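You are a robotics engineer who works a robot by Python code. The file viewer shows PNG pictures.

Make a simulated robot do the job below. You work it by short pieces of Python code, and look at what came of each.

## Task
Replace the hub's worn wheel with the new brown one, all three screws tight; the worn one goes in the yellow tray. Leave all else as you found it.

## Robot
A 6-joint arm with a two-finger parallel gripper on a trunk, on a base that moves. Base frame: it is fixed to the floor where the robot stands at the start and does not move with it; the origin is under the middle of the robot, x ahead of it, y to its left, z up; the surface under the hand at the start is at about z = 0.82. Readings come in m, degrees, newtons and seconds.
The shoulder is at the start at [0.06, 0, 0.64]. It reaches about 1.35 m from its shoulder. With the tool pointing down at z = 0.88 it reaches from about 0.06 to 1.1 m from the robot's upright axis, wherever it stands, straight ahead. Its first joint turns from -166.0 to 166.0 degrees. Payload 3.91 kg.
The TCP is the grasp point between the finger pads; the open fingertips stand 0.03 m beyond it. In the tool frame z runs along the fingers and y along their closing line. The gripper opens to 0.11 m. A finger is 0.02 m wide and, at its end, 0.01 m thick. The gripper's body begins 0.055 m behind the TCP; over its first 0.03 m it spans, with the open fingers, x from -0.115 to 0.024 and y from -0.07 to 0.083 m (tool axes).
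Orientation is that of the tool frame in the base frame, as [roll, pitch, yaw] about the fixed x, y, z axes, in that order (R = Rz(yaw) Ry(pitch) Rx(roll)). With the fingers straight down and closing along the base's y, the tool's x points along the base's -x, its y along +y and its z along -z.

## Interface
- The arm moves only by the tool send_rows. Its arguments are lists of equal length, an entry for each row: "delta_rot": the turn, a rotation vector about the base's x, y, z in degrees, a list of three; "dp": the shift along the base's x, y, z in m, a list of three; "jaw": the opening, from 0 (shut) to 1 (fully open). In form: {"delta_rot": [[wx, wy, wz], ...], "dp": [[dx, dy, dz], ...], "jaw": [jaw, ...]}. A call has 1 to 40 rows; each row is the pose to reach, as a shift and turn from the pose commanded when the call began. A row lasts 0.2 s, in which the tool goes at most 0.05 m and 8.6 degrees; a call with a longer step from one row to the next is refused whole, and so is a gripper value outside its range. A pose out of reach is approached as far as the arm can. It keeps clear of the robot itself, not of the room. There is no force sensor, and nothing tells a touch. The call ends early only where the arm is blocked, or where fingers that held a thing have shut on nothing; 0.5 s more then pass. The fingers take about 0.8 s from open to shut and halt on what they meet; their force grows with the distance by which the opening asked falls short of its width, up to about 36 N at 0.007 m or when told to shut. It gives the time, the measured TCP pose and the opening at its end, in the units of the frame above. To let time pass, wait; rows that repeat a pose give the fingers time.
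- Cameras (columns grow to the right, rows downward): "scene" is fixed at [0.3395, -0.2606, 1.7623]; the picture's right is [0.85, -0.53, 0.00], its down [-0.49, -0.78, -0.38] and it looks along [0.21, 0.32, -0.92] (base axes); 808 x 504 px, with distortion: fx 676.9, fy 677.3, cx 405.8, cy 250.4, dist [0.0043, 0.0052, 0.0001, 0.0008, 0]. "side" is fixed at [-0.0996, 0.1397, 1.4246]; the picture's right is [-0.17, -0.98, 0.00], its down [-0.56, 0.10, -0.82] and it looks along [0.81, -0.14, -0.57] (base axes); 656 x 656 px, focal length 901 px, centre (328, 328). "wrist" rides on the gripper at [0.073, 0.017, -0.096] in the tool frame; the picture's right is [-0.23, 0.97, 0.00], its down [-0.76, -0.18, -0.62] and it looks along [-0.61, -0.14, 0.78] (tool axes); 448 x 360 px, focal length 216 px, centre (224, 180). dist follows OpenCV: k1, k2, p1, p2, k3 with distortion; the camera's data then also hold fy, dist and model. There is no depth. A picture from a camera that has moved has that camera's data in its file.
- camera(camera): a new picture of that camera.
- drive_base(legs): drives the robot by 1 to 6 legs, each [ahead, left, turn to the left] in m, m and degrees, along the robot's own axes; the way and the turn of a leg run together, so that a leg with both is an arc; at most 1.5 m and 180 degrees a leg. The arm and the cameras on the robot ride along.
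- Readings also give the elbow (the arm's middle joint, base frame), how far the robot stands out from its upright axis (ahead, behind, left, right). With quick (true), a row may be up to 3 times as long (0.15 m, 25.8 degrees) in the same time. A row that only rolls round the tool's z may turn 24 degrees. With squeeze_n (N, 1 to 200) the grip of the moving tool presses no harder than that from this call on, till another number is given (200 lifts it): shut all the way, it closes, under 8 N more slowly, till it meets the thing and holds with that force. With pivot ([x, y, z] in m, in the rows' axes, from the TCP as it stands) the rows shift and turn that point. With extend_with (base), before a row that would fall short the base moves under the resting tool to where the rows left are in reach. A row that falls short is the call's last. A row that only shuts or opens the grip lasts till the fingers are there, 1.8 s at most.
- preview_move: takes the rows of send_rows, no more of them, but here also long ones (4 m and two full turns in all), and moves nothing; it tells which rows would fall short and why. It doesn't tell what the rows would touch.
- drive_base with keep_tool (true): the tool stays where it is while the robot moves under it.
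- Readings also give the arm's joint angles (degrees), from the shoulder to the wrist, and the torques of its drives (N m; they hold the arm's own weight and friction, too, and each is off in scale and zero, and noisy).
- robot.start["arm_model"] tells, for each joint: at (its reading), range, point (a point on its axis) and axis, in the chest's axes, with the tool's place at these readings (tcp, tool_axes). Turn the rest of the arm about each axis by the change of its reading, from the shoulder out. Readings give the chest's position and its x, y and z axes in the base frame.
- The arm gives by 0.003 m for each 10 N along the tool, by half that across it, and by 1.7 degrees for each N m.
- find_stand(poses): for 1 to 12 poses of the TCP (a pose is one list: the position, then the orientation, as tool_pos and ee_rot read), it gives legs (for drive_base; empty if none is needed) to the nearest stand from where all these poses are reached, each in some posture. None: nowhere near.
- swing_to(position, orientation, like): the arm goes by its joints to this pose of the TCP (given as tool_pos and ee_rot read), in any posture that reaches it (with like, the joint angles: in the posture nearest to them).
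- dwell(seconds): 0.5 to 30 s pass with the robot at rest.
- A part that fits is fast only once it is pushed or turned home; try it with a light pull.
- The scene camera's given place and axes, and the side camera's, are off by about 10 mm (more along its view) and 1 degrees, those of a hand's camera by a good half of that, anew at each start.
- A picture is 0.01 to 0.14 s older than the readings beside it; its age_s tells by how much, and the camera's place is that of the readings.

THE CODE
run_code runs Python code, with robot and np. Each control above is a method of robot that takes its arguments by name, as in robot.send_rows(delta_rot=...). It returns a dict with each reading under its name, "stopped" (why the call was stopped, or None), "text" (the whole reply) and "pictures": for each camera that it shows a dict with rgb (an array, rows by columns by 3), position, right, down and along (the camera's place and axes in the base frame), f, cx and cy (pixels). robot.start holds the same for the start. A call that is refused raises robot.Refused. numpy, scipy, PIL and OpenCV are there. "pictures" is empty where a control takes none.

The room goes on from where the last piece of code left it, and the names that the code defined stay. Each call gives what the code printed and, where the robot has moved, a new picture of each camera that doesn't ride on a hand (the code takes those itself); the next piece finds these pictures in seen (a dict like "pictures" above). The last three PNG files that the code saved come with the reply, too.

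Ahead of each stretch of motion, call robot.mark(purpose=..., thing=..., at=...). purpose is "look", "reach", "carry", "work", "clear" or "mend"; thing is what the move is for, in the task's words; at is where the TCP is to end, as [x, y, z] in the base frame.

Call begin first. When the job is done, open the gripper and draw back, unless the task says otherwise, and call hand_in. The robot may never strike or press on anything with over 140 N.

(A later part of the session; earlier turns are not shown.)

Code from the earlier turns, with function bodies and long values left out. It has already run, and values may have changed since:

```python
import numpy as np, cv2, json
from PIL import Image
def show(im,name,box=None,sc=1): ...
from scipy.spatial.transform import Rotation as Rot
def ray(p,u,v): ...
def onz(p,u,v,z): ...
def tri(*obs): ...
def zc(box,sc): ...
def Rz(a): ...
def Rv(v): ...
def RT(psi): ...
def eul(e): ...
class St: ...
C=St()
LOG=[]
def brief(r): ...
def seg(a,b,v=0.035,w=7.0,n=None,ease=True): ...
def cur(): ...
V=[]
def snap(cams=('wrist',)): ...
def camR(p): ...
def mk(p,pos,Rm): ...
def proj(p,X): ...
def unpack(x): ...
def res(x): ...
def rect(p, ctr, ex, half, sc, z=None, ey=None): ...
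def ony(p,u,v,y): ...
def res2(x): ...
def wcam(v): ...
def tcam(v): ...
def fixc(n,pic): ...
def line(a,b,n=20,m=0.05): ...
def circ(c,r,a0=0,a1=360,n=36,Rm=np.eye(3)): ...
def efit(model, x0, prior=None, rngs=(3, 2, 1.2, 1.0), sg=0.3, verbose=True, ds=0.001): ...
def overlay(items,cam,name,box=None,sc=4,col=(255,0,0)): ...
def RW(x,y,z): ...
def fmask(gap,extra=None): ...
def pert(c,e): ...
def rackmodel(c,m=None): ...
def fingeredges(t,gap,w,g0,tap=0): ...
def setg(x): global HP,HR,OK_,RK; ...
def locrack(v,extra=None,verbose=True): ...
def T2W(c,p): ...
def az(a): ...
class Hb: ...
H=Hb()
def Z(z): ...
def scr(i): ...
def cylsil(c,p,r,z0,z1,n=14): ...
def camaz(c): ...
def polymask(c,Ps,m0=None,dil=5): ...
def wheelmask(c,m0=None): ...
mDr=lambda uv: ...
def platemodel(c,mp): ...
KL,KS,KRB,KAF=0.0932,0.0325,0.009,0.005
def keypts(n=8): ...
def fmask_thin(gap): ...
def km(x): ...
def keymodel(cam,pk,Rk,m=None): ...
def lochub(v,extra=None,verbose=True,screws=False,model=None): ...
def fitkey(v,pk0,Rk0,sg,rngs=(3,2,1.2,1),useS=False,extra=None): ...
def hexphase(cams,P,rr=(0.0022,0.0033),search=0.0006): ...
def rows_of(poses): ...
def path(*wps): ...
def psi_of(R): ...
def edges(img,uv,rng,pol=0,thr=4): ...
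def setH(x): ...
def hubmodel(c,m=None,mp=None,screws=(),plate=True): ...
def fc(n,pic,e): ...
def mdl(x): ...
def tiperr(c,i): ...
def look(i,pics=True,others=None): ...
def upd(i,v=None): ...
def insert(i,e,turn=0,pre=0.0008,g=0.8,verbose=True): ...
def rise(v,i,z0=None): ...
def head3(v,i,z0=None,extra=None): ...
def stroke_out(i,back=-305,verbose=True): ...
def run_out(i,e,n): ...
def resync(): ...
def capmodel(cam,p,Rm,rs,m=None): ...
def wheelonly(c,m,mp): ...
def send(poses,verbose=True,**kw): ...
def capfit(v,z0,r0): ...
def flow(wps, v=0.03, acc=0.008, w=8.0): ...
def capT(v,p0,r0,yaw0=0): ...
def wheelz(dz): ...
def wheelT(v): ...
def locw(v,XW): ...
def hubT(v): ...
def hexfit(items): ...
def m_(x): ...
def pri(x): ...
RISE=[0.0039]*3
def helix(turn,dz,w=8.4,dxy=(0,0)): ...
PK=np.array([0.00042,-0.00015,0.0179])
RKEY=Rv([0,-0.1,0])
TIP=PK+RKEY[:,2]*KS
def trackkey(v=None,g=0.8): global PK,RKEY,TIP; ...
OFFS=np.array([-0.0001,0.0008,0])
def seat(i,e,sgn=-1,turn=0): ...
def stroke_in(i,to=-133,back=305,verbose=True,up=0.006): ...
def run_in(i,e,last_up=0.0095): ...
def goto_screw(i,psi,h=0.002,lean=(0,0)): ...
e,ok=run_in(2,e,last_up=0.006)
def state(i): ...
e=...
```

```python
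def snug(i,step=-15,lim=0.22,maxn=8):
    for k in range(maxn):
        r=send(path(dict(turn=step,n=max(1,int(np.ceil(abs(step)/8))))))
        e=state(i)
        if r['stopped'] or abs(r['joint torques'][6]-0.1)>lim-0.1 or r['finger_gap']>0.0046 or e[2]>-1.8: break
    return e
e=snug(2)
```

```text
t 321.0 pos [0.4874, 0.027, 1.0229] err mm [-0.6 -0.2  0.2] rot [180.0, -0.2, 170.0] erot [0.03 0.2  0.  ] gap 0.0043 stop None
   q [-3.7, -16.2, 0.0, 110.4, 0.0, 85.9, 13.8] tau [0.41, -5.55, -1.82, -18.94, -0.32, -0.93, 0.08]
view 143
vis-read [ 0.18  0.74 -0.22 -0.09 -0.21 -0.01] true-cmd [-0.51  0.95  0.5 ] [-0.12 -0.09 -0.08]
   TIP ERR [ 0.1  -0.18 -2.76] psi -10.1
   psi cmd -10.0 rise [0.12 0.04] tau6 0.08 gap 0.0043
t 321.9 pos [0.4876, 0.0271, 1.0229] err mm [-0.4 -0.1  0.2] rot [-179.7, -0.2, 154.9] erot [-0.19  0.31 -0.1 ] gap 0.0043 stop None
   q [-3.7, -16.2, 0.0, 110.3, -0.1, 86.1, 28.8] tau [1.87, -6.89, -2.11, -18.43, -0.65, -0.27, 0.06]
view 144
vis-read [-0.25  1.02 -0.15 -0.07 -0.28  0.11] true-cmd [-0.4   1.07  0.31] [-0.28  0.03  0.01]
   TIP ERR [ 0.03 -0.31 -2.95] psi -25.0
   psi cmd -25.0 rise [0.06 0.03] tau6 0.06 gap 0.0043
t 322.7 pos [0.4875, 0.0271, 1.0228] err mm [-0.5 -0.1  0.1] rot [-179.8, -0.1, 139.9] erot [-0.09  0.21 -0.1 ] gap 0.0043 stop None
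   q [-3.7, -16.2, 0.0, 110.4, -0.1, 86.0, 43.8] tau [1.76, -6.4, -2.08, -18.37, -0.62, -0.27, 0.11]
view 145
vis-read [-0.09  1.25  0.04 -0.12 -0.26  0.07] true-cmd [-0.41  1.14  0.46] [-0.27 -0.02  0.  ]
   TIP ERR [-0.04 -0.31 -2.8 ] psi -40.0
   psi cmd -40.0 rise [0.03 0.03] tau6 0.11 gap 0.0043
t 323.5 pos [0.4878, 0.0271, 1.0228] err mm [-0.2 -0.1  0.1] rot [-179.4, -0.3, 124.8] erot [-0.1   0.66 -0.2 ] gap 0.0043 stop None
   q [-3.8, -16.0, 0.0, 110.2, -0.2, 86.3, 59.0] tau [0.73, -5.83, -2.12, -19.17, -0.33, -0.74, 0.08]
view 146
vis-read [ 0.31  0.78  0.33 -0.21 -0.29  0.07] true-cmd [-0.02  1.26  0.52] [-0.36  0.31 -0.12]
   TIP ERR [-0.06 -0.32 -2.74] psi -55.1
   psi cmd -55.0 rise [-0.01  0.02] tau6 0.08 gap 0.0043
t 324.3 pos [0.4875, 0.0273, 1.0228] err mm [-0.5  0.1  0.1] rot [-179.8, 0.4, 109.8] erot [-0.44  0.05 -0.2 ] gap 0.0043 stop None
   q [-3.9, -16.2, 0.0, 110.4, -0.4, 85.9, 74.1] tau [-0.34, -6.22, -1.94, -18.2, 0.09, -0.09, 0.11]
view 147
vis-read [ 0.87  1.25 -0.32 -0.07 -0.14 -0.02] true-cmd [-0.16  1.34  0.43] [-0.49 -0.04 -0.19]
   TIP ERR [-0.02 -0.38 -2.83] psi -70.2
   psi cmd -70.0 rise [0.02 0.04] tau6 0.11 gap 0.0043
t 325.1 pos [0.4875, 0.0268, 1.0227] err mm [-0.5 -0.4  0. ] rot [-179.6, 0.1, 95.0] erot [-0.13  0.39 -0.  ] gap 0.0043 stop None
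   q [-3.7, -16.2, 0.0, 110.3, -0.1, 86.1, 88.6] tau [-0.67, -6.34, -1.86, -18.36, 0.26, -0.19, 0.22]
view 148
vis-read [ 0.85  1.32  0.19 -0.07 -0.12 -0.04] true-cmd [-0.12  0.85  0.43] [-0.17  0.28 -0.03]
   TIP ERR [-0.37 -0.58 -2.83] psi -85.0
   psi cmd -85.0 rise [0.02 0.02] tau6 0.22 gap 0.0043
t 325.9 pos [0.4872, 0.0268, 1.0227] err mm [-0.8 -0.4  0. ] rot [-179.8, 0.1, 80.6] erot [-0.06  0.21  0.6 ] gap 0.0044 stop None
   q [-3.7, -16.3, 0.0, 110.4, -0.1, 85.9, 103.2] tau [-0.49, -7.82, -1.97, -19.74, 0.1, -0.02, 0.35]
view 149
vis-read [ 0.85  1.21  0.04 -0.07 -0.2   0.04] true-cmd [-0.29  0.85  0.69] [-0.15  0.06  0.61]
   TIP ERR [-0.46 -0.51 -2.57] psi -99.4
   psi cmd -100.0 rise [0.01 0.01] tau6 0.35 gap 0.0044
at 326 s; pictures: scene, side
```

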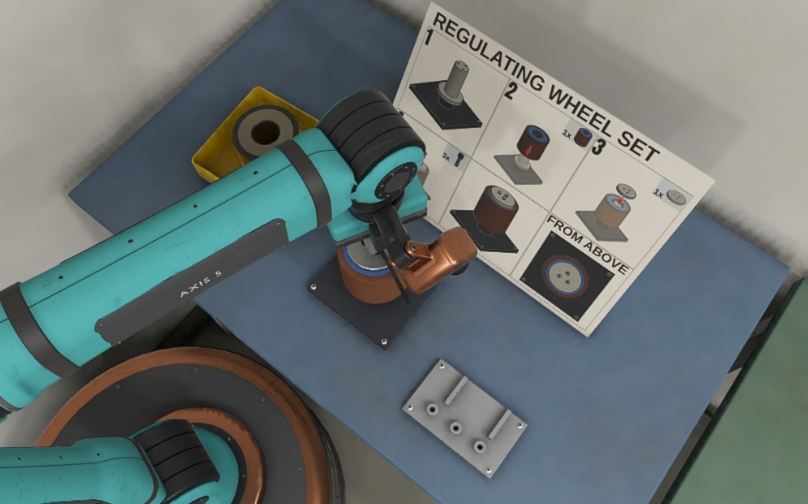

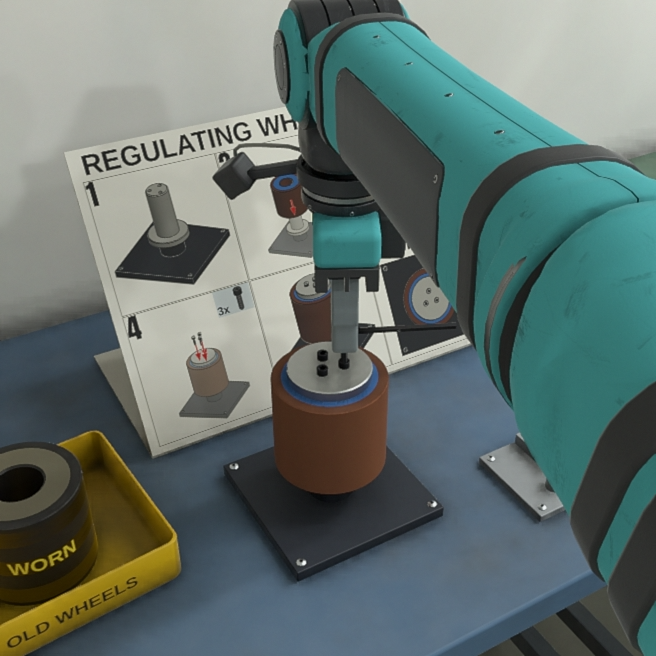

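```python
for k,(p,R,r) in enumerate(LOG):
    if abs(p[0]-0.49)<0.02 and abs(p[1]-0.04)<0.03 and r['clock']<200:
        d=[np.linalg.norm((scr(i)-p)[:2]) for i in range(3)]
        print(k,round(r['clock'],1),'scr',np.argmin(d),'z',round(p[2],4),'psi',round(psi_of(R),1),'meas',round(psi_of(eul(r['ee_rot'])),1),'tau6',r['joint torques'][6],'gap',r['finger_gap'])
for k in (-4,-3,-2,-1): fitkey(V[k],PK,RKEY,[.3,.3,.2,.5,1.5,5],rngs=(6,4,2,1))
```

```text
13 24.0 scr 2 z 1.0296 psi -160.0 meas -159.8 tau6 0.12 gap 0.004
14 24.7 scr 2 z 1.0261 psi -160.0 meas -159.7 tau6 0.16 gap 0.004
15 25.6 scr 2 z 1.0209 psi -160.0 meas -159.7 tau6 0.15 gap 0.004
16 26.6 scr 2 z 1.0203 psi -145.0 meas -144.9 tau6 0.19 gap 0.004
17 27.4 scr 2 z 1.0203 psi -130.0 meas -130.1 tau6 0.12 gap 0.004
18 28.5 scr 2 z 1.0203 psi -100.0 meas -100.2 tau6 0.15 gap 0.004
19 29.9 scr 2 z 1.0203 psi -10.0 meas -9.9 tau6 0.14 gap 0.004
20 32.2 scr 2 z 1.0208 psi 170.0 meas 169.8 tau6 0.29 gap 0.004
21 35.7 scr 2 z 1.0273 psi -130.0 meas -129.9 tau6 0.13 gap 0.004
22 36.6 scr 2 z 1.0218 psi -135.0 meas -134.9 tau6 0.15 gap 0.004
23 43.7 scr 2 z 1.0288 psi -133.0 meas -132.9 tau6 0.13 gap 0.004
24 44.5 scr 2 z 1.0231 psi -133.0 meas -133.0 tau6 0.19 gap 0.004
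25 50.6 scr 2 z 1.0301 psi -133.0 meas -132.7 tau6 0.08 gap 0.004
26 51.5 scr 2 z 1.0241 psi -133.0 meas -133.0 tau6 0.15 gap 0.004
27 57.5 scr 2 z 1.0306 psi -133.0 meas -132.8 tau6 0.14 gap 0.004
28 58.6 scr 2 z 1.0244 psi -133.0 meas -132.6 tau6 0.2 gap 0.004
29 64.7 scr 2 z 1.0309 psi -133.0 meas -132.8 tau6 0.15 gap 0.004
30 66.2 scr 0 z 1.0268 psi -160.0 meas -159.8 tau6 0.11 gap 0.004
31 67.1 scr 0 z 1.021 psi -160.0 meas -159.8 tau6 0.12 gap 0.004
32 68.0 scr 0 z 1.021 psi -138.0 meas -138.0 tau6 0.29 gap 0.004
33 74.4 scr 0 z 1.0275 psi -133.0 meas -132.6 tau6 0.14 gap 0.004
34 75.5 scr 0 z 1.0222 psi -133.0 meas -132.7 tau6 0.17 gap 0.004
35 81.6 scr 0 z 1.0287 psi -133.0 meas -132.8 tau6 0.21 gap 0.004
36 82.5 scr 0 z 1.0227 psi -133.0 meas -132.7 tau6 0.19 gap 0.004
37 88.5 scr 0 z 1.0292 psi -133.0 meas -133.0 tau6 0.17 gap 0.004
38 89.4 scr 0 z 1.0234 psi -133.0 meas -132.9 tau6 0.16 gap 0.004
39 95.4 scr 0 z 1.0299 psi -133.0 meas -132.8 tau6 0.11 gap 0.004
40 96.2 scr 0 z 1.0245 psi -133.0 meas -133.1 tau6 0.2 gap 0.004
41 102.5 scr 0 z 1.031 psi -144.0 meas -143.9 tau6 0.08 gap 0.004
42 103.5 scr 1 z 1.0268 psi -160.0 meas -159.9 tau6 0.1 gap 0.004
43 104.2 scr 1 z 1.0209 psi -160.0 meas -159.8 tau6 0.17 gap 0.004
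44 105.2 scr 1 z 1.0212 psi -138.0 meas -137.9 tau6 0.21 gap 0.004
45 111.5 scr 1 z 1.0277 psi -133.0 meas -132.7 tau6 0.12 gap 0.004
46 112.2 scr 1 z 1.0213 psi -133.0 meas -132.7 tau6 0.18 gap 0.004
47 118.3 scr 1 z 1.0278 psi -133.0 meas -132.8 tau6 0.09 gap 0.004
48 119.1 scr 1 z 1.0228 psi -133.0 meas -133.3 tau6 0.1 gap 0.004
49 125.2 scr 1 z 1.0293 psi -133.0 meas -132.7 tau6 0.12 gap 0.004
50 126.0 scr 1 z 1.0231 psi -133.0 meas -132.7 tau6 0.18 gap 0.004
51 132.0 scr 1 z 1.0296 psi -133.0 meas -132.7 tau6 0.17 gap 0.004
52 133.0 scr 1 z 1.024 psi -133.0 meas -132.7 tau6 0.21 gap 0.004
53 136.5 scr 1 z 1.032 psi 176.0 meas 175.8 tau6 0.18 gap 0.004
57 144.1 scr 2 z 1.0066 psi 50.0 meas 50.0 tau6 0.16 gap 0.0904
58 145.5 scr 2 z 0.9901 psi 50.0 meas 50.0 tau6 0.08 gap 0.0712
59 146.6 scr 2 z 0.9976 psi 50.0 meas 49.9 tau6 0.15 gap 0.0712
61 150.4 scr 2 z 0.9956 psi 50.0 meas 49.9 tau6 0.18 gap 0.0902
62 151.4 scr 2 z 0.9904 psi 50.0 meas 50.1 tau6 0.14 gap 0.0709
63 152.3 scr 2 z 0.9974 psi 50.0 meas 50.1 tau6 0.2 gap 0.0708
64 152.9 scr 2 z 1.0004 psi 50.0 meas 50.1 tau6 0.11 gap 0.0708
65 153.7 scr 2 z 1.0034 psi 50.0 meas 50.1 tau6 0.15 gap 0.0708
66 154.1 scr 2 z 1.0074 psi 50.0 meas 50.1 tau6 0.11 gap 0.0708
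67 154.8 scr 2 z 1.0114 psi 50.0 meas 50.1 tau6 0.2 gap 0.0708
68 155.6 scr 2 z 1.0164 psi 50.0 meas 50.1 tau6 0.14 gap 0.0708
69 156.3 scr 2 z 1.0224 psi 50.0 meas 50.1 tau6 0.13 gap 0.0708
74 168.9 scr 2 z 0.9978 psi 50.0 meas 49.9 tau6 0.15 gap 0.1088
75 171.0 scr 2 z 0.9348 psi 50.0 meas 50.0 tau6 0.38 gap 0.0994
76 172.3 scr 2 z 0.9648 psi 50.0 meas 50.1 tau6 0.13 gap 0.0994
77 173.8 scr 1 z 1.0408 psi 50.0 meas 49.9 tau6 0.18 gap 0.0994
83 188.5 scr 2 z 1.0307 psi 50.0 meas 49.9 tau6 0.2 gap 0.0998
84 189.9 scr 1 z 1.0077 psi 50.0 meas 50.0 tau6 0.17 gap 0.0998
85 191.4 scr 2 z 0.9417 psi 50.0 meas 49.9 tau6 0.19 gap 0.0998
86 192.3 scr 2 z 0.9302 psi 50.0 meas 49.9 tau6 0.17 gap 0.0998
87 192.7 scr 2 z 0.9272 psi 50.0 meas 50.1 tau6 0.07 gap 0.0998
88 193.5 scr 2 z 0.9272 psi 50.0 meas 49.9 tau6 0.1 gap 0.1103
n 44 med px 0.152
corner [ 0.26  0.01 17.9 ] rot [ 0.46 -0.06 -1.23] tip [ 0.22 -0.25 50.4 ] sd [0.26 0.22 0.19 0.46 0.22 0.21]
n 48 med px 0.103
corner [ 0.53  0.19 17.94] rot [-0.06 -1.57  0.26] tip [-0.35  0.23 50.43] sd [0.25 0.23 0.18 0.45 0.28 0.31]
n 65 med px 0.149
corner [ 0.5  -0.03 17.92] rot [ 0.12 -0.27 -2.74] tip [ 0.35 -0.09 50.42] sd [0.26 0.23 0.16 0.47 0.5  0.69]
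n 66 med px 0.187
corner [ 0.5  -0.26 18.21] rot [-0.17 -0.95 -3.26] tip [-0.04 -0.15 50.7 ] sd [0.27 0.22 0.16 0.46 0.65 0.94]
at 326 s; pictures: none, as the robot has not moved
```

```python
def twist(v=None):
    v=v or V[-1];pk,Rk=fitkey(v,PK,RKEY,[.3,.3,.2,.5,1.5,8],rngs=(8,5,3,2,1),useS=True);return Rot.from_matrix(Rk).as_rotvec(degrees=True)[2]
r=send(path(dict(turn=-6,n=2)));e=state(2)
V[-1]['scene']=robot.camera(camera='scene')['pictures']['scene']
twist()
v=V[-1];c=v['c'];cd=fixc('D',v['side']);cs=fixc('S',v['scene'])
a=overlay(v['kits'],c,None,(185,90,255,170),8);b=overlay(v['kits'],cd,None,(310,300,470,380),8);s=overlay(v['kits'],cs,None,(350,230,430,310),8)
Image.fromarray(np.hstack([a,s])).save('w.png');Image.fromarray(b).save('w2.png')
```

```text
t 326.7 pos [0.4874, 0.0269, 1.0227] err mm [-0.6 -0.3  0. ] rot [-179.6, 0.4, 74.5] erot [-0.28  0.49  0.5 ] gap 0.0044 stop None
   q [-3.8, -16.1, 0.0, 110.3, -0.2, 86.2, 109.2] tau [0.57, -6.06, -1.98, -18.76, -0.23, -0.4, 0.48]
view 150
vis-read [ 0.59  0.64  0.85 -0.1  -0.16  0.07] true-cmd [-0.13  0.99  0.72] [-0.33  0.3   0.63]
   TIP ERR [-0.56 -0.51 -2.54] psi -105.4
   psi cmd -106.0 rise [0.03 0.04] tau6 0.48 gap 0.0044
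n 80 med px 0.211
corner [-0.   -0.65 18.16] rot [ 0.36 -3.32 -1.08] tip [-1.89 -0.83 50.61] sd [0.19 0.24 0.17 0.5  0.22 0.31]
at 327 s; pictures: scene, side, w.png, w2.png
```

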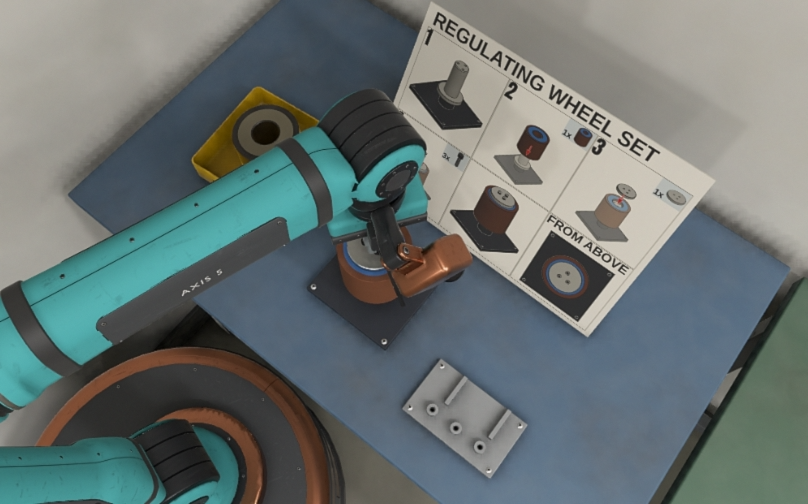

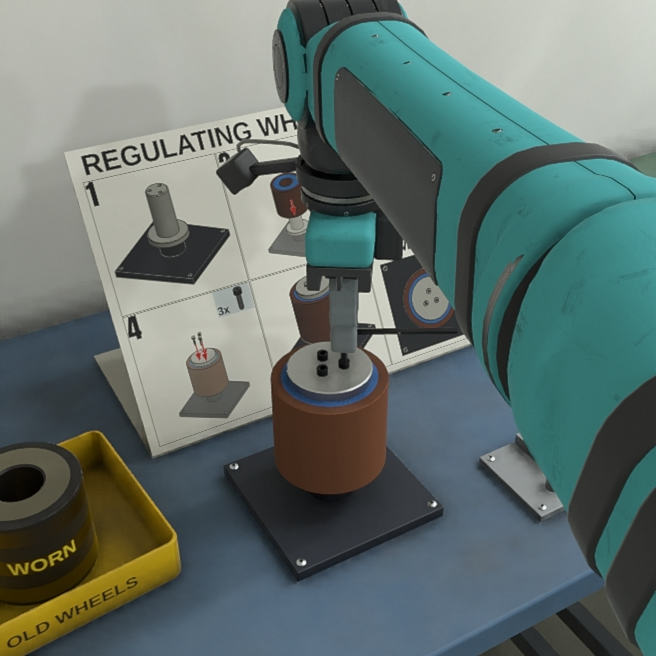

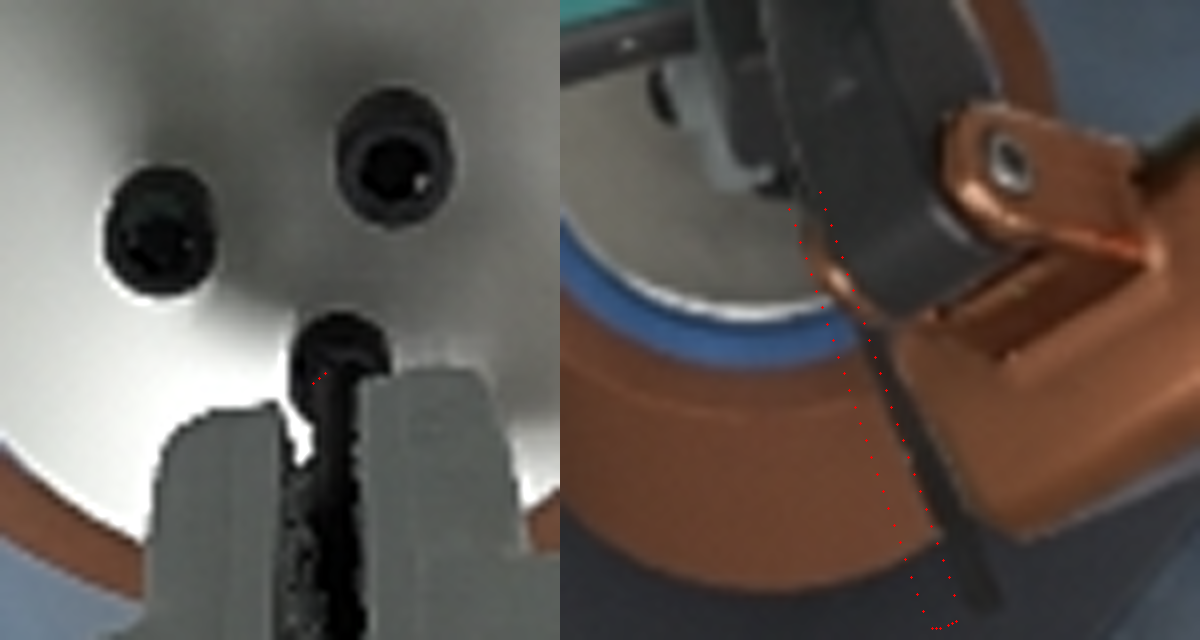

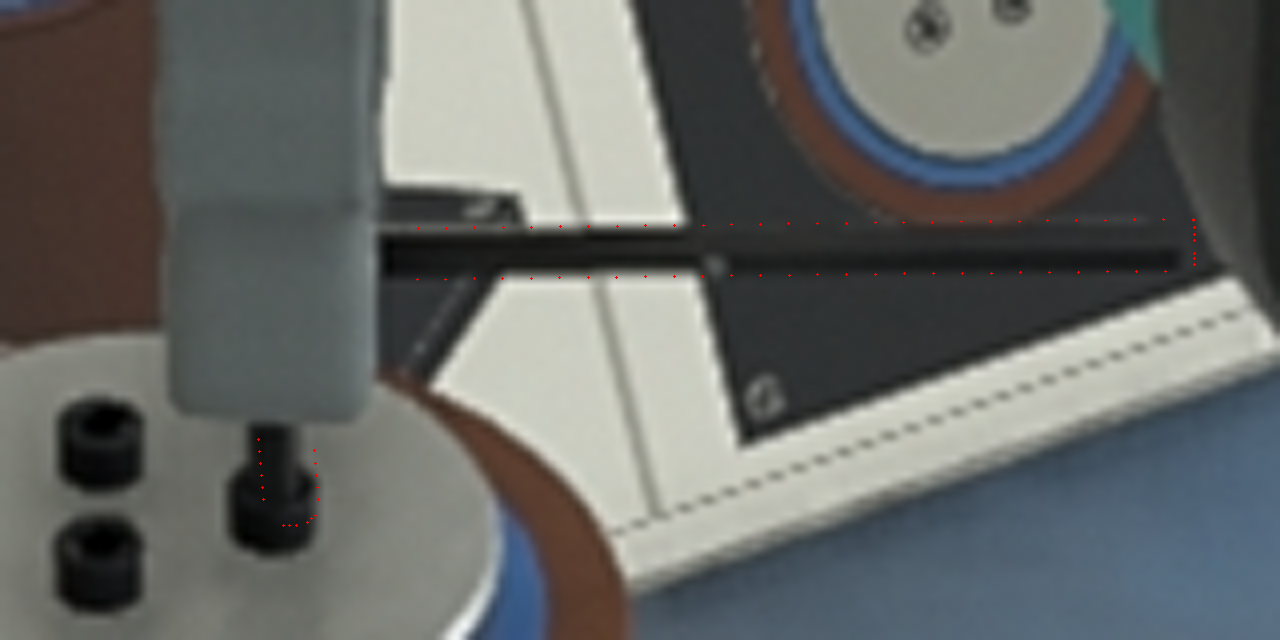

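```python
import io,contextlib
def keyaz(v,guess=np.arange(-12,6,1.5)):
    res=[]
    for g in guess:
        with contextlib.redirect_stdout(io.StringIO()) as f:
            pk,Rk=fitkey(v,PK,Rv([0,0,g])@RKEY,[.15,.3,.15,.3,.15,8],rngs=(2,1.5,1),useS=False)
        t=Rot.from_matrix(Rk).as_rotvec(degrees=True);res.append((g,round(t[2],2),round(t[1],2),f.getvalue().split('\n')[0]))
    return res
for k in (147,148,149,150):
    print(k,round(psi_of(V[k]['c']['Rt']),1));
    for x in keyaz(V[k],np.arange(-10,3,2)):print('   ',x)
```

```text
147 -70.2
    (np.int64(-10), np.float64(-10.6), np.float64(-1.58), 'n 21 med px 0.359')
    (np.int64(-8), np.float64(-6.73), np.float64(-1.56), 'n 31 med px 0.311')
    (np.int64(-6), np.float64(-6.2), np.float64(-1.54), 'n 32 med px 0.338')
    (np.int64(-4), np.float64(-2.58), np.float64(-1.55), 'n 40 med px 0.625')
    (np.int64(-2), np.float64(0.34), np.float64(-1.6), 'n 49 med px 0.105')
    (np.int64(0), np.float64(0.34), np.float64(-1.6), 'n 49 med px 0.101')
    (np.int64(2), np.float64(0.34), np.float64(-1.61), 'n 50 med px 0.105')
148 -85.0
    (np.int64(-10), np.float64(-11.2), np.float64(-1.56), 'n 26 med px 0.27')
    (np.int64(-8), np.float64(-6.98), np.float64(-1.64), 'n 35 med px 0.503')
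    (np.int64(-6), np.float64(-6.6), np.float64(-1.67), 'n 33 med px 0.385')
    (np.int64(-4), np.float64(-0.99), np.float64(-1.51), 'n 61 med px 0.132')
    (np.int64(-2), np.float64(-1.0), np.float64(-1.49), 'n 62 med px 0.139')
    (np.int64(0), np.float64(-1.0), np.float64(-1.5), 'n 62 med px 0.131')
    (np.int64(2), np.float64(-1.0), np.float64(-1.51), 'n 60 med px 0.146')
149 -99.4
    (np.int64(-10), np.float64(-10.2), np.float64(-1.57), 'n 31 med px 0.247')
    (np.int64(-8), np.float64(-7.57), np.float64(-1.58), 'n 36 med px 0.286')
    (np.int64(-6), np.float64(-5.89), np.float64(-1.56), 'n 55 med px 0.467')
    (np.int64(-4), np.float64(-5.81), np.float64(-1.54), 'n 50 med px 0.362')
    (np.int64(-2), np.float64(-2.38), np.float64(-1.54), 'n 65 med px 0.176')
    (np.int64(0), np.float64(-2.29), np.float64(-1.55), 'n 64 med px 0.155')
    (np.int64(2), np.float64(-2.26), np.float64(-1.56), 'n 61 med px 0.163')
150 -105.4
    (np.int64(-10), np.float64(-9.9), np.float64(-1.61), 'n 33 med px 0.311')
    (np.int64(-8), np.float64(-8.53), np.float64(-1.61), 'n 39 med px 0.345')
    (np.int64(-6), np.float64(-3.27), np.float64(-1.6), 'n 63 med px 0.163')
    (np.int64(-4), np.float64(-3.24), np.float64(-1.6), 'n 63 med px 0.137')
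    (np.int64(-2), np.float64(-3.23), np.float64(-1.6), 'n 63 med px 0.15')
    (np.int64(0), np.float64(0.65), np.float64(-1.57), 'n 44 med px 0.519')
    (np.int64(2), np.float64(3.86), np.float64(-1.58), 'n 37 med px 0.461')
at 327 s; pictures: none, as the robot has not moved
```

```python
def twist(v=None,pic=True):
    v=v or V[-1]
    if 'scene' not in v: v['scene']=robot.camera(camera='scene')['pictures']['scene']
    best=None
    for g in np.arange(-18,2,2):
        with contextlib.redirect_stdout(io.StringIO()) as f:
            pk,Rk=fitkey(v,PK,Rv([0,0,g])@RKEY,[.15,.3,.15,.3,.5,8],rngs=(2,1.5,1),useS=True)
        w=f.getvalue().split();sc=int(w[1])/(0.3+float(w[4]))
        if best is None or sc>best[0]: best=(sc,pk,Rk,v['kits'],w[:5])
    t=Rot.from_matrix(best[2]).as_rotvec(degrees=True);c=v['c']
    print('   twist',t.round(2),best[4],'KEY PSI',round(psi_of(c['Rt']@best[2]),1))
    if pic:
        cd=fixc('D',v['side']);cs=fixc('S',v['scene'])
        a=overlay(best[3],c,None,(185,90,255,170),6);b=overlay(best[3],cd,None,(310,300,470,380),6);s=overlay(best[3],cs,None,(340,230,420,310),6)
        Image.fromarray(np.hstack([a,s,b])).save('w.png')
    return t[2]
twist(pic=False)
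r=send(path(dict(turn=-7,n=2)));e=state(2);twist()
```

```text
twist [-0.14 -0.4  -5.19] ['n', '102', 'med', 'px', '0.198'] KEY PSI -100.2
t 327.4 pos [0.4874, 0.0268, 1.0227] err mm [-0.6 -0.4  0. ] rot [-179.5, 0.3, 67.8] erot [-0.08  0.58  0.8 ] gap 0.0047 stop None
   q [-3.8, -16.1, 0.0, 110.3, -0.1, 86.2, 116.0] tau [0.5, -7.43, -2.0, -18.09, 0.27, 0.07, 0.48]
view 151
vis-read [ 1.39  0.34  0.81 -0.17 -0.24  0.06] true-cmd [-0.12  0.9   0.48] [-0.3   0.31  0.87]
   TIP ERR [-0.6  -0.53 -2.78] psi -112.1
   psi cmd -113.0 rise [0.   0.02] tau6 0.48 gap 0.0047
   twist [-0.01 -1.79 -2.99] ['n', '86', 'med', 'px', '0.243'] KEY PSI -109.1
at 327 s; pictures: scene, side, w.png
```

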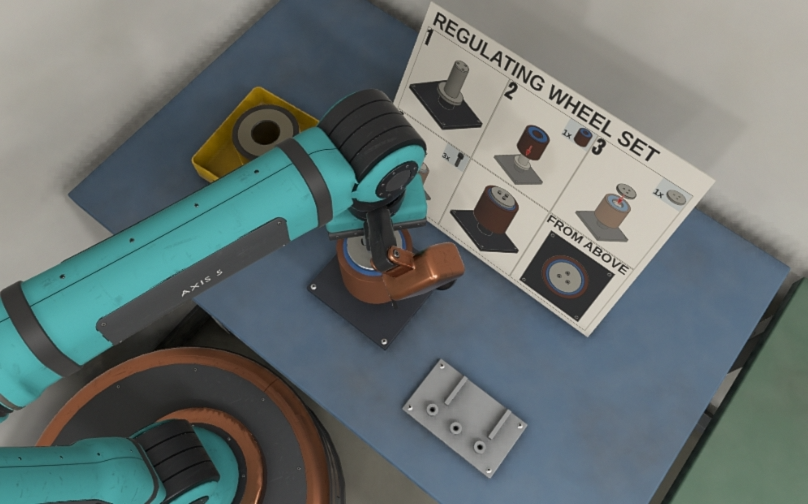

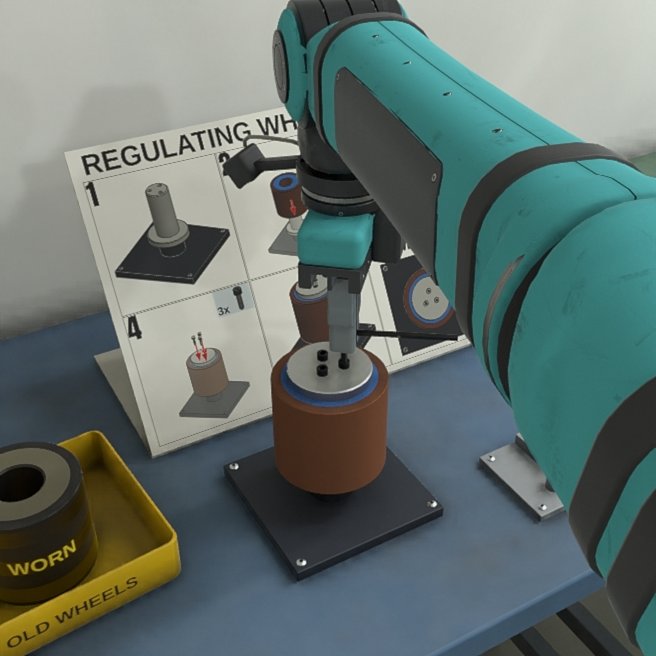

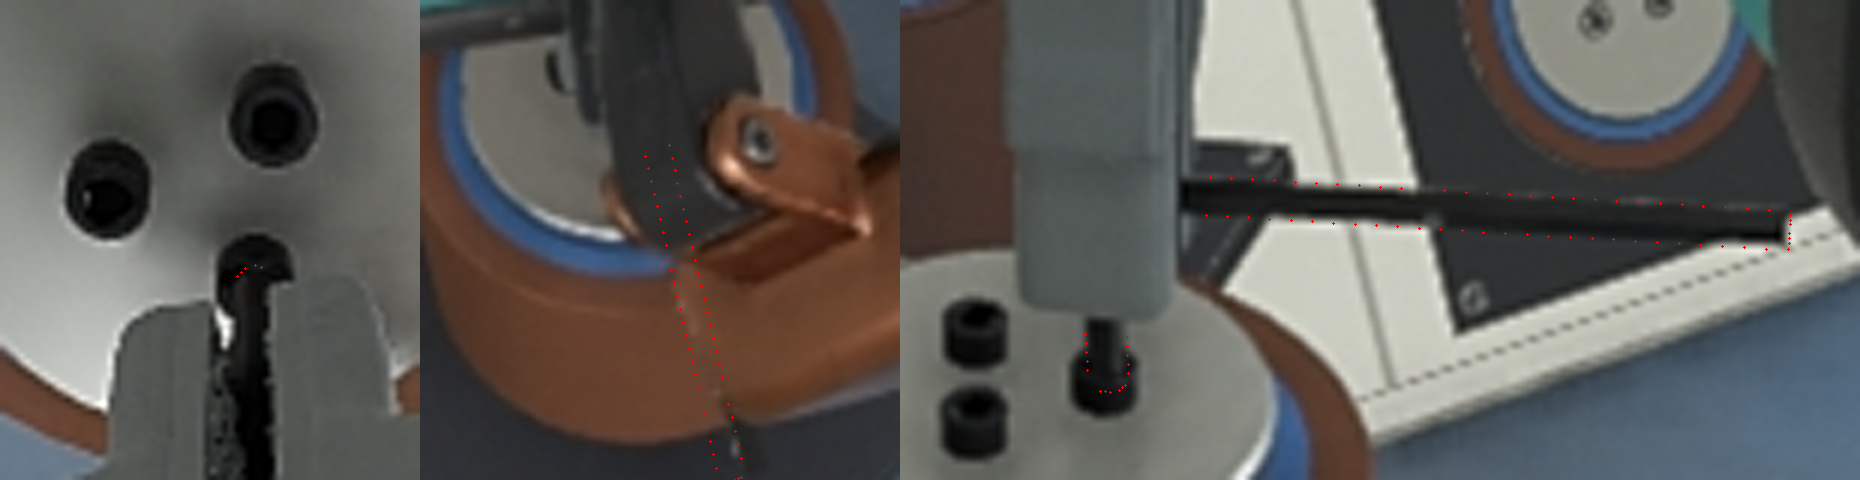

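```python
for k,v in enumerate(V[:75]):
    if 'side' not in v: continue
    p=v['cp'];d=[np.linalg.norm((scr(i)-p)[:2]) for i in range(3)]
    if min(d)>0.008: continue
    i=int(np.argmin(d));rs=[]
    for z0 in (0,0.0008,0.0016,0.0024,0.0032,0.004):
        rs.append(rise(v,i,z0=z0)[0])
    print(k,'scr',i,'z',round(p[2],4),'psi',round(psi_of(v['R']),1),np.round(rs,2))
```

```text
16 scr 2 z 1.0296 psi -159.8 [ 0.01  0.01  0.    0.01 -0.    0.05]
17 scr 2 z 1.0261 psi -159.7 [0.04 0.05 0.05 0.06 0.06 0.56]
18 scr 2 z 1.0209 psi -159.7 [ 0.    0.    0.03 -0.   -0.01  0.04]
19 scr 2 z 1.0203 psi -144.9 [ 0.02  0.01  0.01  0.02  0.02 -0.01]
20 scr 2 z 1.0203 psi -130.1 [ 0.02  0.03  0.03  0.   -0.01 -0.01]
21 scr 2 z 1.0203 psi -100.2 [0.08 0.09 0.1  0.09 0.08 0.08]
22 scr 2 z 1.0203 psi -9.9 [0.26 0.25 0.25 0.25 0.24 1.06]
23 scr 2 z 1.0208 psi 169.8 [0.76 0.76 0.76 0.78 0.8  0.78]
24 scr 2 z 1.0273 psi -129.9 [0.85 0.85 0.85 0.85 0.85 0.81]
25 scr 2 z 1.0218 psi -134.9 [0.81 0.83 0.82 0.82 0.81 0.85]
26 scr 2 z 1.0288 psi -132.9 [1.76 1.74 1.74 1.73 1.74 1.75]
27 scr 2 z 1.0231 psi -133.0 [1.71 1.67 1.7  1.67 1.69 1.71]
28 scr 2 z 1.0301 psi -132.7 [2.38 2.37 2.37 2.38 2.37 2.38]
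29 scr 2 z 1.0241 psi -133.0 [2.39 2.39 2.39 2.39 2.39 2.39]
30 scr 2 z 1.0306 psi -132.8 [3.34 3.34 3.36 3.34 3.35 3.35]
31 scr 2 z 1.0244 psi -132.6 [3.36 3.37 3.35 3.35 3.36 3.35]
32 scr 2 z 1.0309 psi -132.8 [3.74 3.76 3.74 3.75 3.75 3.77]
33 scr 0 z 1.0268 psi -159.8 [-0.04 -0.05 -0.06 -0.04  0.07  0.83]
34 scr 0 z 1.021 psi -159.8 [-0.02 -0.02 -0.02 -0.03  0.    0.02]
35 scr 0 z 1.0275 psi -132.6 [0.84 0.85 0.85 0.83 0.84 1.63]
36 scr 0 z 1.0222 psi -132.7 [0.79 0.79 0.77 0.76 0.78 0.8 ]
37 scr 0 z 1.0287 psi -132.8 [1.52 1.54 1.54 1.52 1.53 1.55]
38 scr 0 z 1.0227 psi -132.7 [1.52 1.51 1.52 1.53 1.52 1.53]
39 scr 0 z 1.0292 psi -133.0 [2.43 2.44 2.43 2.43 2.44 2.44]
40 scr 0 z 1.0234 psi -132.9 [2.48 2.46 2.48 2.48 2.47 2.46]
41 scr 0 z 1.0299 psi -132.8 [3.33 3.33 3.34 3.34 3.36 3.33]
42 scr 0 z 1.0245 psi -133.1 [3.28 3.28 3.29 3.3  3.29 3.29]
43 scr 0 z 1.031 psi -143.9 [3.71 3.74 3.73 3.73 3.73 3.73]
44 scr 1 z 1.0268 psi -159.9 [-0.05 -0.04 -0.05 -0.02 -0.01  0.03]
45 scr 1 z 1.0209 psi -159.8 [-0.02 -0.01 -0.   -0.01 -0.    0.02]
46 scr 1 z 1.0212 psi -137.9 [0.01 0.01 0.01 0.01 0.02 0.07]
47 scr 1 z 1.0277 psi -132.7 [0.8  0.79 0.82 0.78 0.79 0.8 ]
48 scr 1 z 1.0213 psi -132.7 [0.82 0.82 0.82 0.86 0.8  0.85]
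49 scr 1 z 1.0278 psi -132.8 [1.59 1.57 1.57 1.59 1.58 1.58]
50 scr 1 z 1.0228 psi -133.3 [1.56 1.57 1.57 1.57 1.55 1.56]
51 scr 1 z 1.0293 psi -132.7 [2.33 2.33 2.33 2.32 2.34 2.32]
52 scr 1 z 1.0231 psi -132.7 [2.35 2.36 2.34 2.34 2.35 2.35]
53 scr 1 z 1.0296 psi -132.7 [3.21 3.22 3.24 3.22 3.23 3.24]
54 scr 1 z 1.024 psi -132.7 [3.25 3.25 3.26 3.26 3.27 3.29]
55 scr 1 z 1.032 psi 175.8 [3.73 3.72 3.75 3.71 3.68 3.7 ]
at 327 s; pictures: none, as the robot has not moved
```

```python
for k,v in enumerate(V):
    if k<75 or k>113 or 'side' not in v: continue
    p=v['cp'];d=[np.linalg.norm((scr(i)-p)[:2]) for i in range(3)]
    if d[0]>0.004: continue
    print(k,'z',round(p[2],4),'psi',round(psi_of(v['R']),1),[float(rise(v,0,z0=z0)[0]) for z0 in (0.0008,0.002,0.0032)])
RISE[2]=1e-6
def next_screw(i,psi=172,ease=8):
    tg=scr(i)+Z(H.zt+H.hh+RISE[i]+0.003)-RT(psi)@TIP
    p=tg-np.array([0.0003,0.0008,-0.0005])
    robot.mark(purpose='carry',thing='hex key to the next screw',at=list(tg))
    r=send(path(dict(turn=ease,n=2),dict(d=[0,0,0.003],n=1),dict(p=np.r_[C.p[:2],p[2]],n=1)))
    return p
pn=next_screw(0);e=state(2);twist();trackkey()
```

```text
99 z 1.0365 psi 174.7 [1.39, 3.84, 3.85]
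100 z 1.0326 psi 174.6 [3.68, 3.71, 3.7]
101 z 1.027 psi 174.6 [3.81, 3.79, 3.81]
102 z 1.0262 psi 55.1 [3.49, 3.54, 3.51]
103 z 1.0322 psi 171.4 [3.01, 3.01, 3.0]
104 z 1.0258 psi 171.9 [3.0, 3.02, 3.03]
105 z 1.0256 psi -133.1 [2.21, 2.21, 2.21]
106 z 1.0321 psi 171.5 [2.2, 2.25, 2.22]
107 z 1.0246 psi 171.5 [2.26, 2.21, 2.24]
108 z 1.0244 psi -132.9 [1.41, 1.39, 1.42]
109 z 1.0304 psi 171.6 [1.38, 1.37, 1.38]
110 z 1.0248 psi 172.0 [1.46, 1.49, 1.46]
111 z 1.0246 psi -133.5 [0.6, 0.63, 0.61]
112 z 1.0341 psi 171.6 [0.51, 0.52, 0.55]
t 328.6 pos [0.4876, 0.0271, 1.0282] err mm [-0.4 -0.1 -1.8] rot [-179.7, 0.2, 74.6] erot [-0.11  0.34 -0.4 ] gap 0.0046 stop None
   q [-3.8, -16.2, 0.0, 109.7, -0.1, 86.8, 109.3] tau [1.18, -8.08, -2.04, -19.2, -0.24, 0.26, 0.13]
view 152
vis-read [ 0.54  0.93  0.74 -0.08 -0.12 -0.03] true-cmd [-0.17  1.77 -0.14] [-0.18  0.24 -0.41]
   TIP ERR [-0.54  0.41  3.99] psi -105.4
   psi cmd -105.0 rise [-0.01  0.03] tau6 0.13 gap 0.0046
   twist [ 0.19 -0.26 -1.91] ['n', '117', 'med', 'px', '0.128'] KEY PSI -103.5
n 73 med px 0.136
corner [ 0.54 -0.15 18.24] rot [ 0.02 -1.44  0.04] tip [-0.28 -0.16 50.73] sd [0.11 0.03 0.12 0.1  0.19 0.19]
   TIP [-0.32 -0.15 50.69]
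at 329 s; pictures: scene, side, w.png
```

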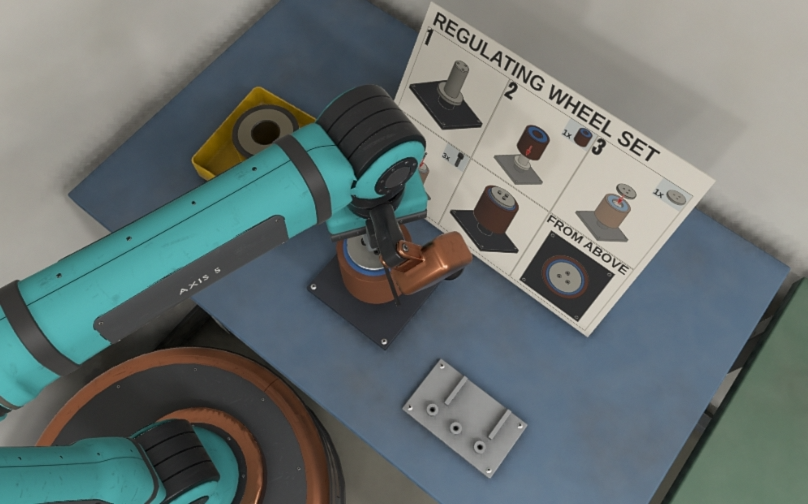

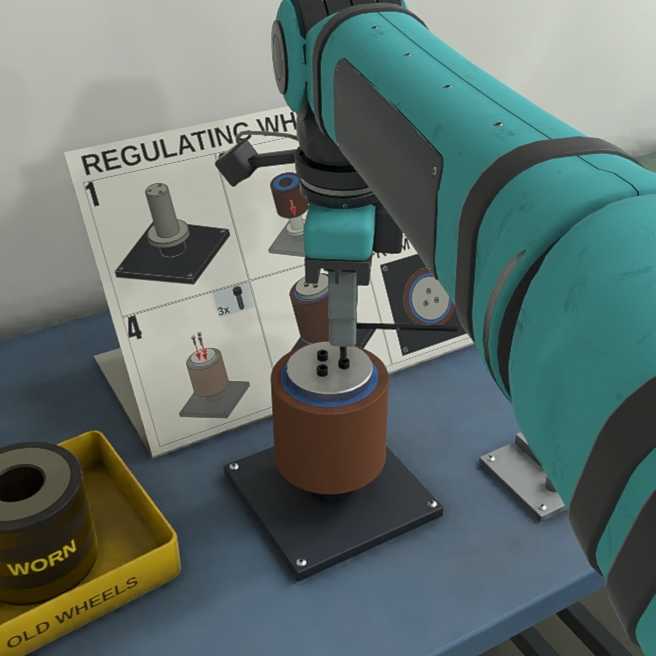

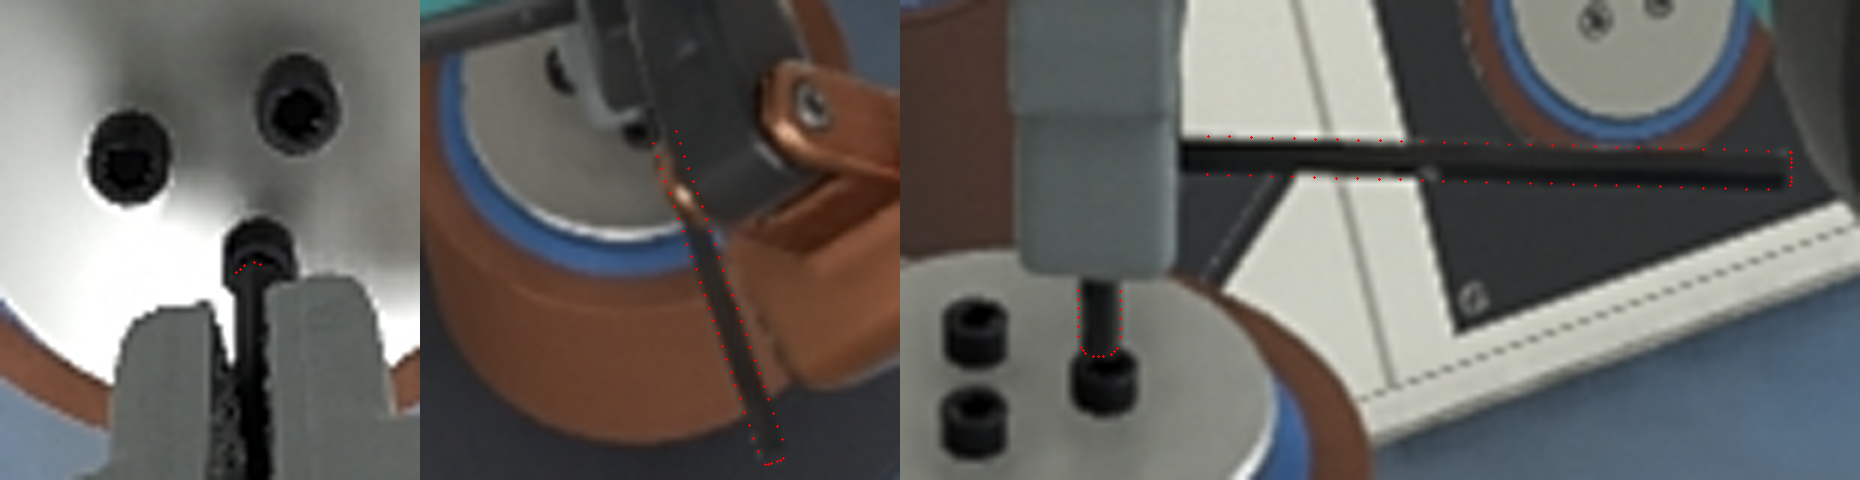

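```python
def cross(p,psi=172):
    t=psi-psi_of(C.R)
    return send(path(dict(p=p,turn=16,n=2),dict(turn=t-16)))
r=cross(pn);e=look(0);trackkey();e=tiperr(V[-1]['c'],0);print(e)
c=V[-1]['c']
for i in (1,2): print(i,proj(c,scr(i)+Z(H.zt+H.hh)))
```

```text
t 331.9 pos [0.5013, 0.0427, 1.0282] err mm [-0.1 -0.3 -1.8] rot [179.9, 0.6, -8.3] erot [-0.01  0.61 -0.3 ] gap 0.0046 stop None
   q [-5.5, -14.7, 0.0, 108.5, 0.1, 86.5, -166.2] tau [0.68, -10.33, -1.72, -19.37, -0.18, 0.58, 0.19]
view 153
vis-read [ 1.44 -0.32  0.61  0.02 -0.17 -0.08] true-cmd [ 1.03  0.56 -0.7 ] [ 0.08  0.37 -0.35]
   TIP ERR [ 0.54 -0.19  2.64] psi 171.7
n 55 med px 0.137
corner [ 0.57 -0.14 18.22] rot [-0.07 -0.78 -1.23] tip [ 0.13 -0.1  50.71] sd [0.14 0.03 0.19 0.1  0.16 0.06]
   TIP [ 0.04 -0.15 50.71]
[ 0.8926 -0.243   2.6246]
1 [[232.     158.4951]]
2 [[252.8614 143.4003]]
at 332 s; pictures: scene, side, w.png
```

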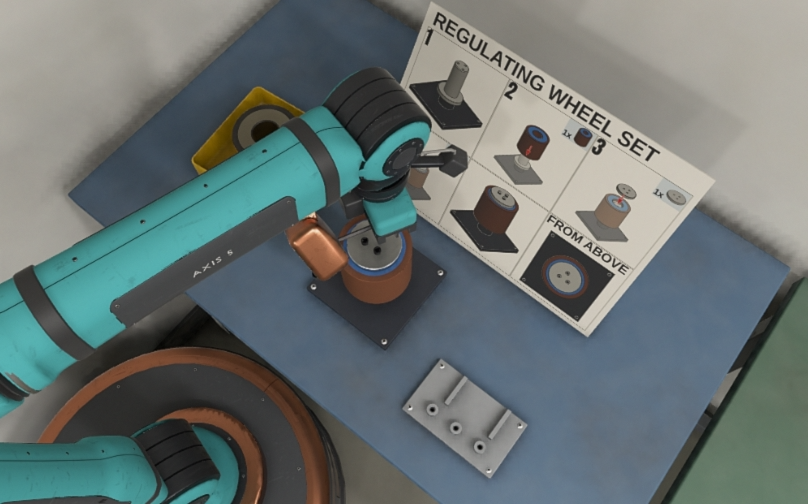

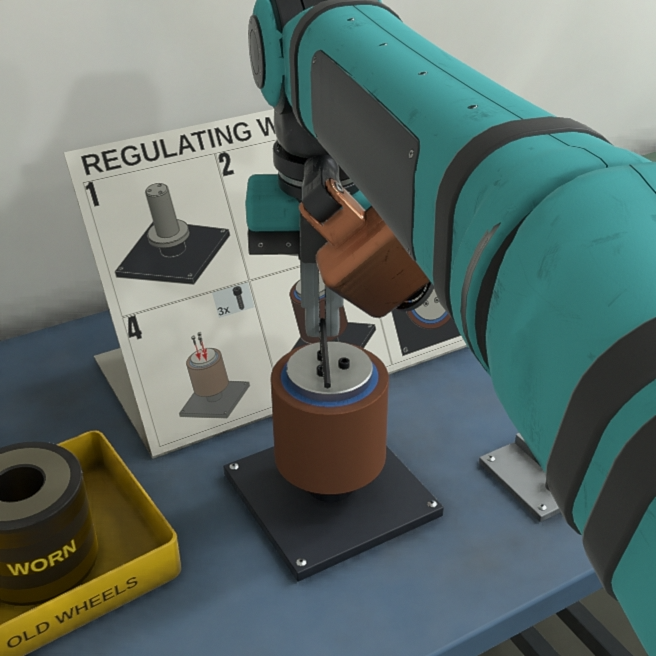

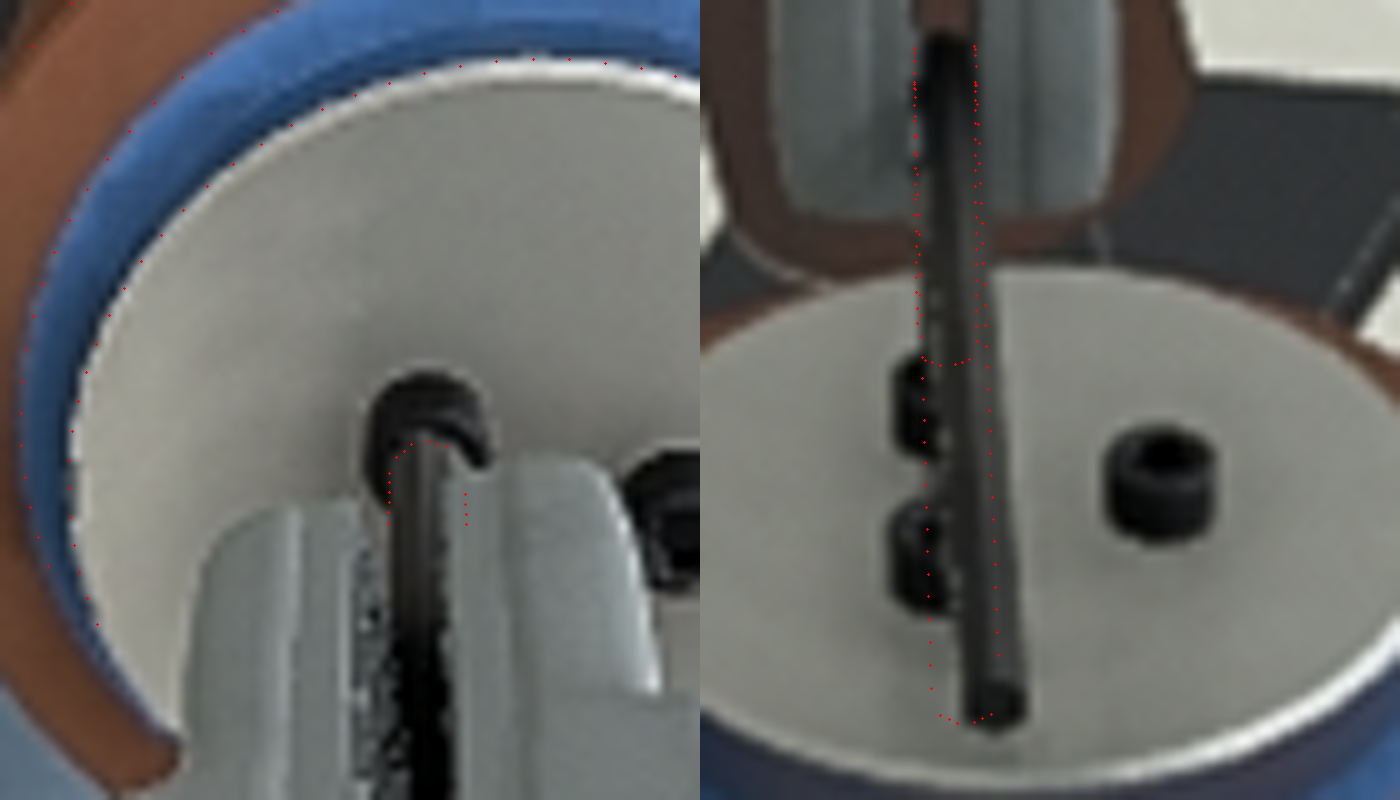

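```python
def trackkey(v=None,g=0.8,useS=False):
    global PK,RKEY,TIP
    v=v or V[-1];pk,Rk=fitkey(v,PK,RKEY,[.3,.1,.2,.1,1.5,1.5],rngs=(4,2,1),useS=useS)
    b0=Rot.from_matrix(RKEY).as_rotvec(degrees=True);b=Rot.from_matrix(Rk).as_rotvec(degrees=True)
    PK=PK+g*(pk-PK)*[1,0,1];RKEY=Rv((b0+g*(b-b0))*[0,1,1]);TIP=PK+RKEY[:,2]*KS;print('   TIP',(TIP*1e3).round(2))
trackkey(g=1);e=tiperr(V[-1]['c'],0);print(e)
robot.mark(purpose='work',thing='first screw: tighten it with the hex key',at=list(scr(0)+Z(H.zt+H.hh+0.047)))
e=seat(0,e,turn=-1.5)
if e[2]<-1.8:
    p=np.r_[(scr(0)-OFFS)[:2]+[0.0003,0.0002],C.p[2]-0.0006]
    r=send(path(dict(p=p,turn=-8,n=1),dict(turn=-60-psi_of(C.R)+8),dict(turn=-25,n=3)))
    RISE[0]=1e-6;e=state(0);twist()
```

```text
n 56 med px 0.139
corner [ 0.59 -0.1  18.22] rot [-0.06 -0.77 -1.23] tip [ 0.15 -0.07 50.72] sd [0.13 0.08 0.17 0.1  0.14 0.08]
   TIP [ 0.15 -0.15 50.72]
[ 1.0067 -0.2645  2.6161]
t 332.7 pos [0.501, 0.043, 1.0237] err mm [ 0.4 -0.2 -0.2] rot [-180.0, 0.4, -9.6] erot [ 0.07  0.39 -0.1 ] gap 0.0046 stop None
   q [-5.6, -14.8, 0.0, 109.2, 0.0, 85.8, -164.8] tau [0.18, -8.89, -1.93, -17.91, -0.01, 0.27, 0.19]
view 154
vis-read [ 0.04 -0.04  0.3   0.02 -0.07 -0.03] true-cmd [ 0.71  0.8  -0.12] [ 0.06  0.28 -0.04]
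   TIP ERR [-0.03  0.17 -2.92] psi 170.5
t 335.8 pos [0.5025, 0.0431, 1.0233] err mm [ 0.9 -0.3  0. ] rot [-179.3, 0.2, 95.0] erot [-0.26  0.68 -0.  ] gap 0.0046 stop None
   q [-5.7, -14.6, 0.0, 109.1, -0.2, 86.1, 90.7] tau [-0.57, -7.6, -1.9, -21.03, 0.26, -1.2, 0.22]
view 155
vis-read [ 0.18  0.68 -0.17  0.06 -0.03 -0.17] true-cmd [ 0.26  0.66 -0.2 ] [-0.16  0.67 -0.14]
   TIP ERR [-0.09  0.06 -2.96] psi -85.1
   psi cmd -85.0 rise [-0.01  0.08] tau6 0.22 gap 0.0046
   twist [ 0.03 -0.66 -1.57] ['n', '124', 'med', 'px', '0.111'] KEY PSI -83.6
at 336 s; pictures: scene, side, w.png
```

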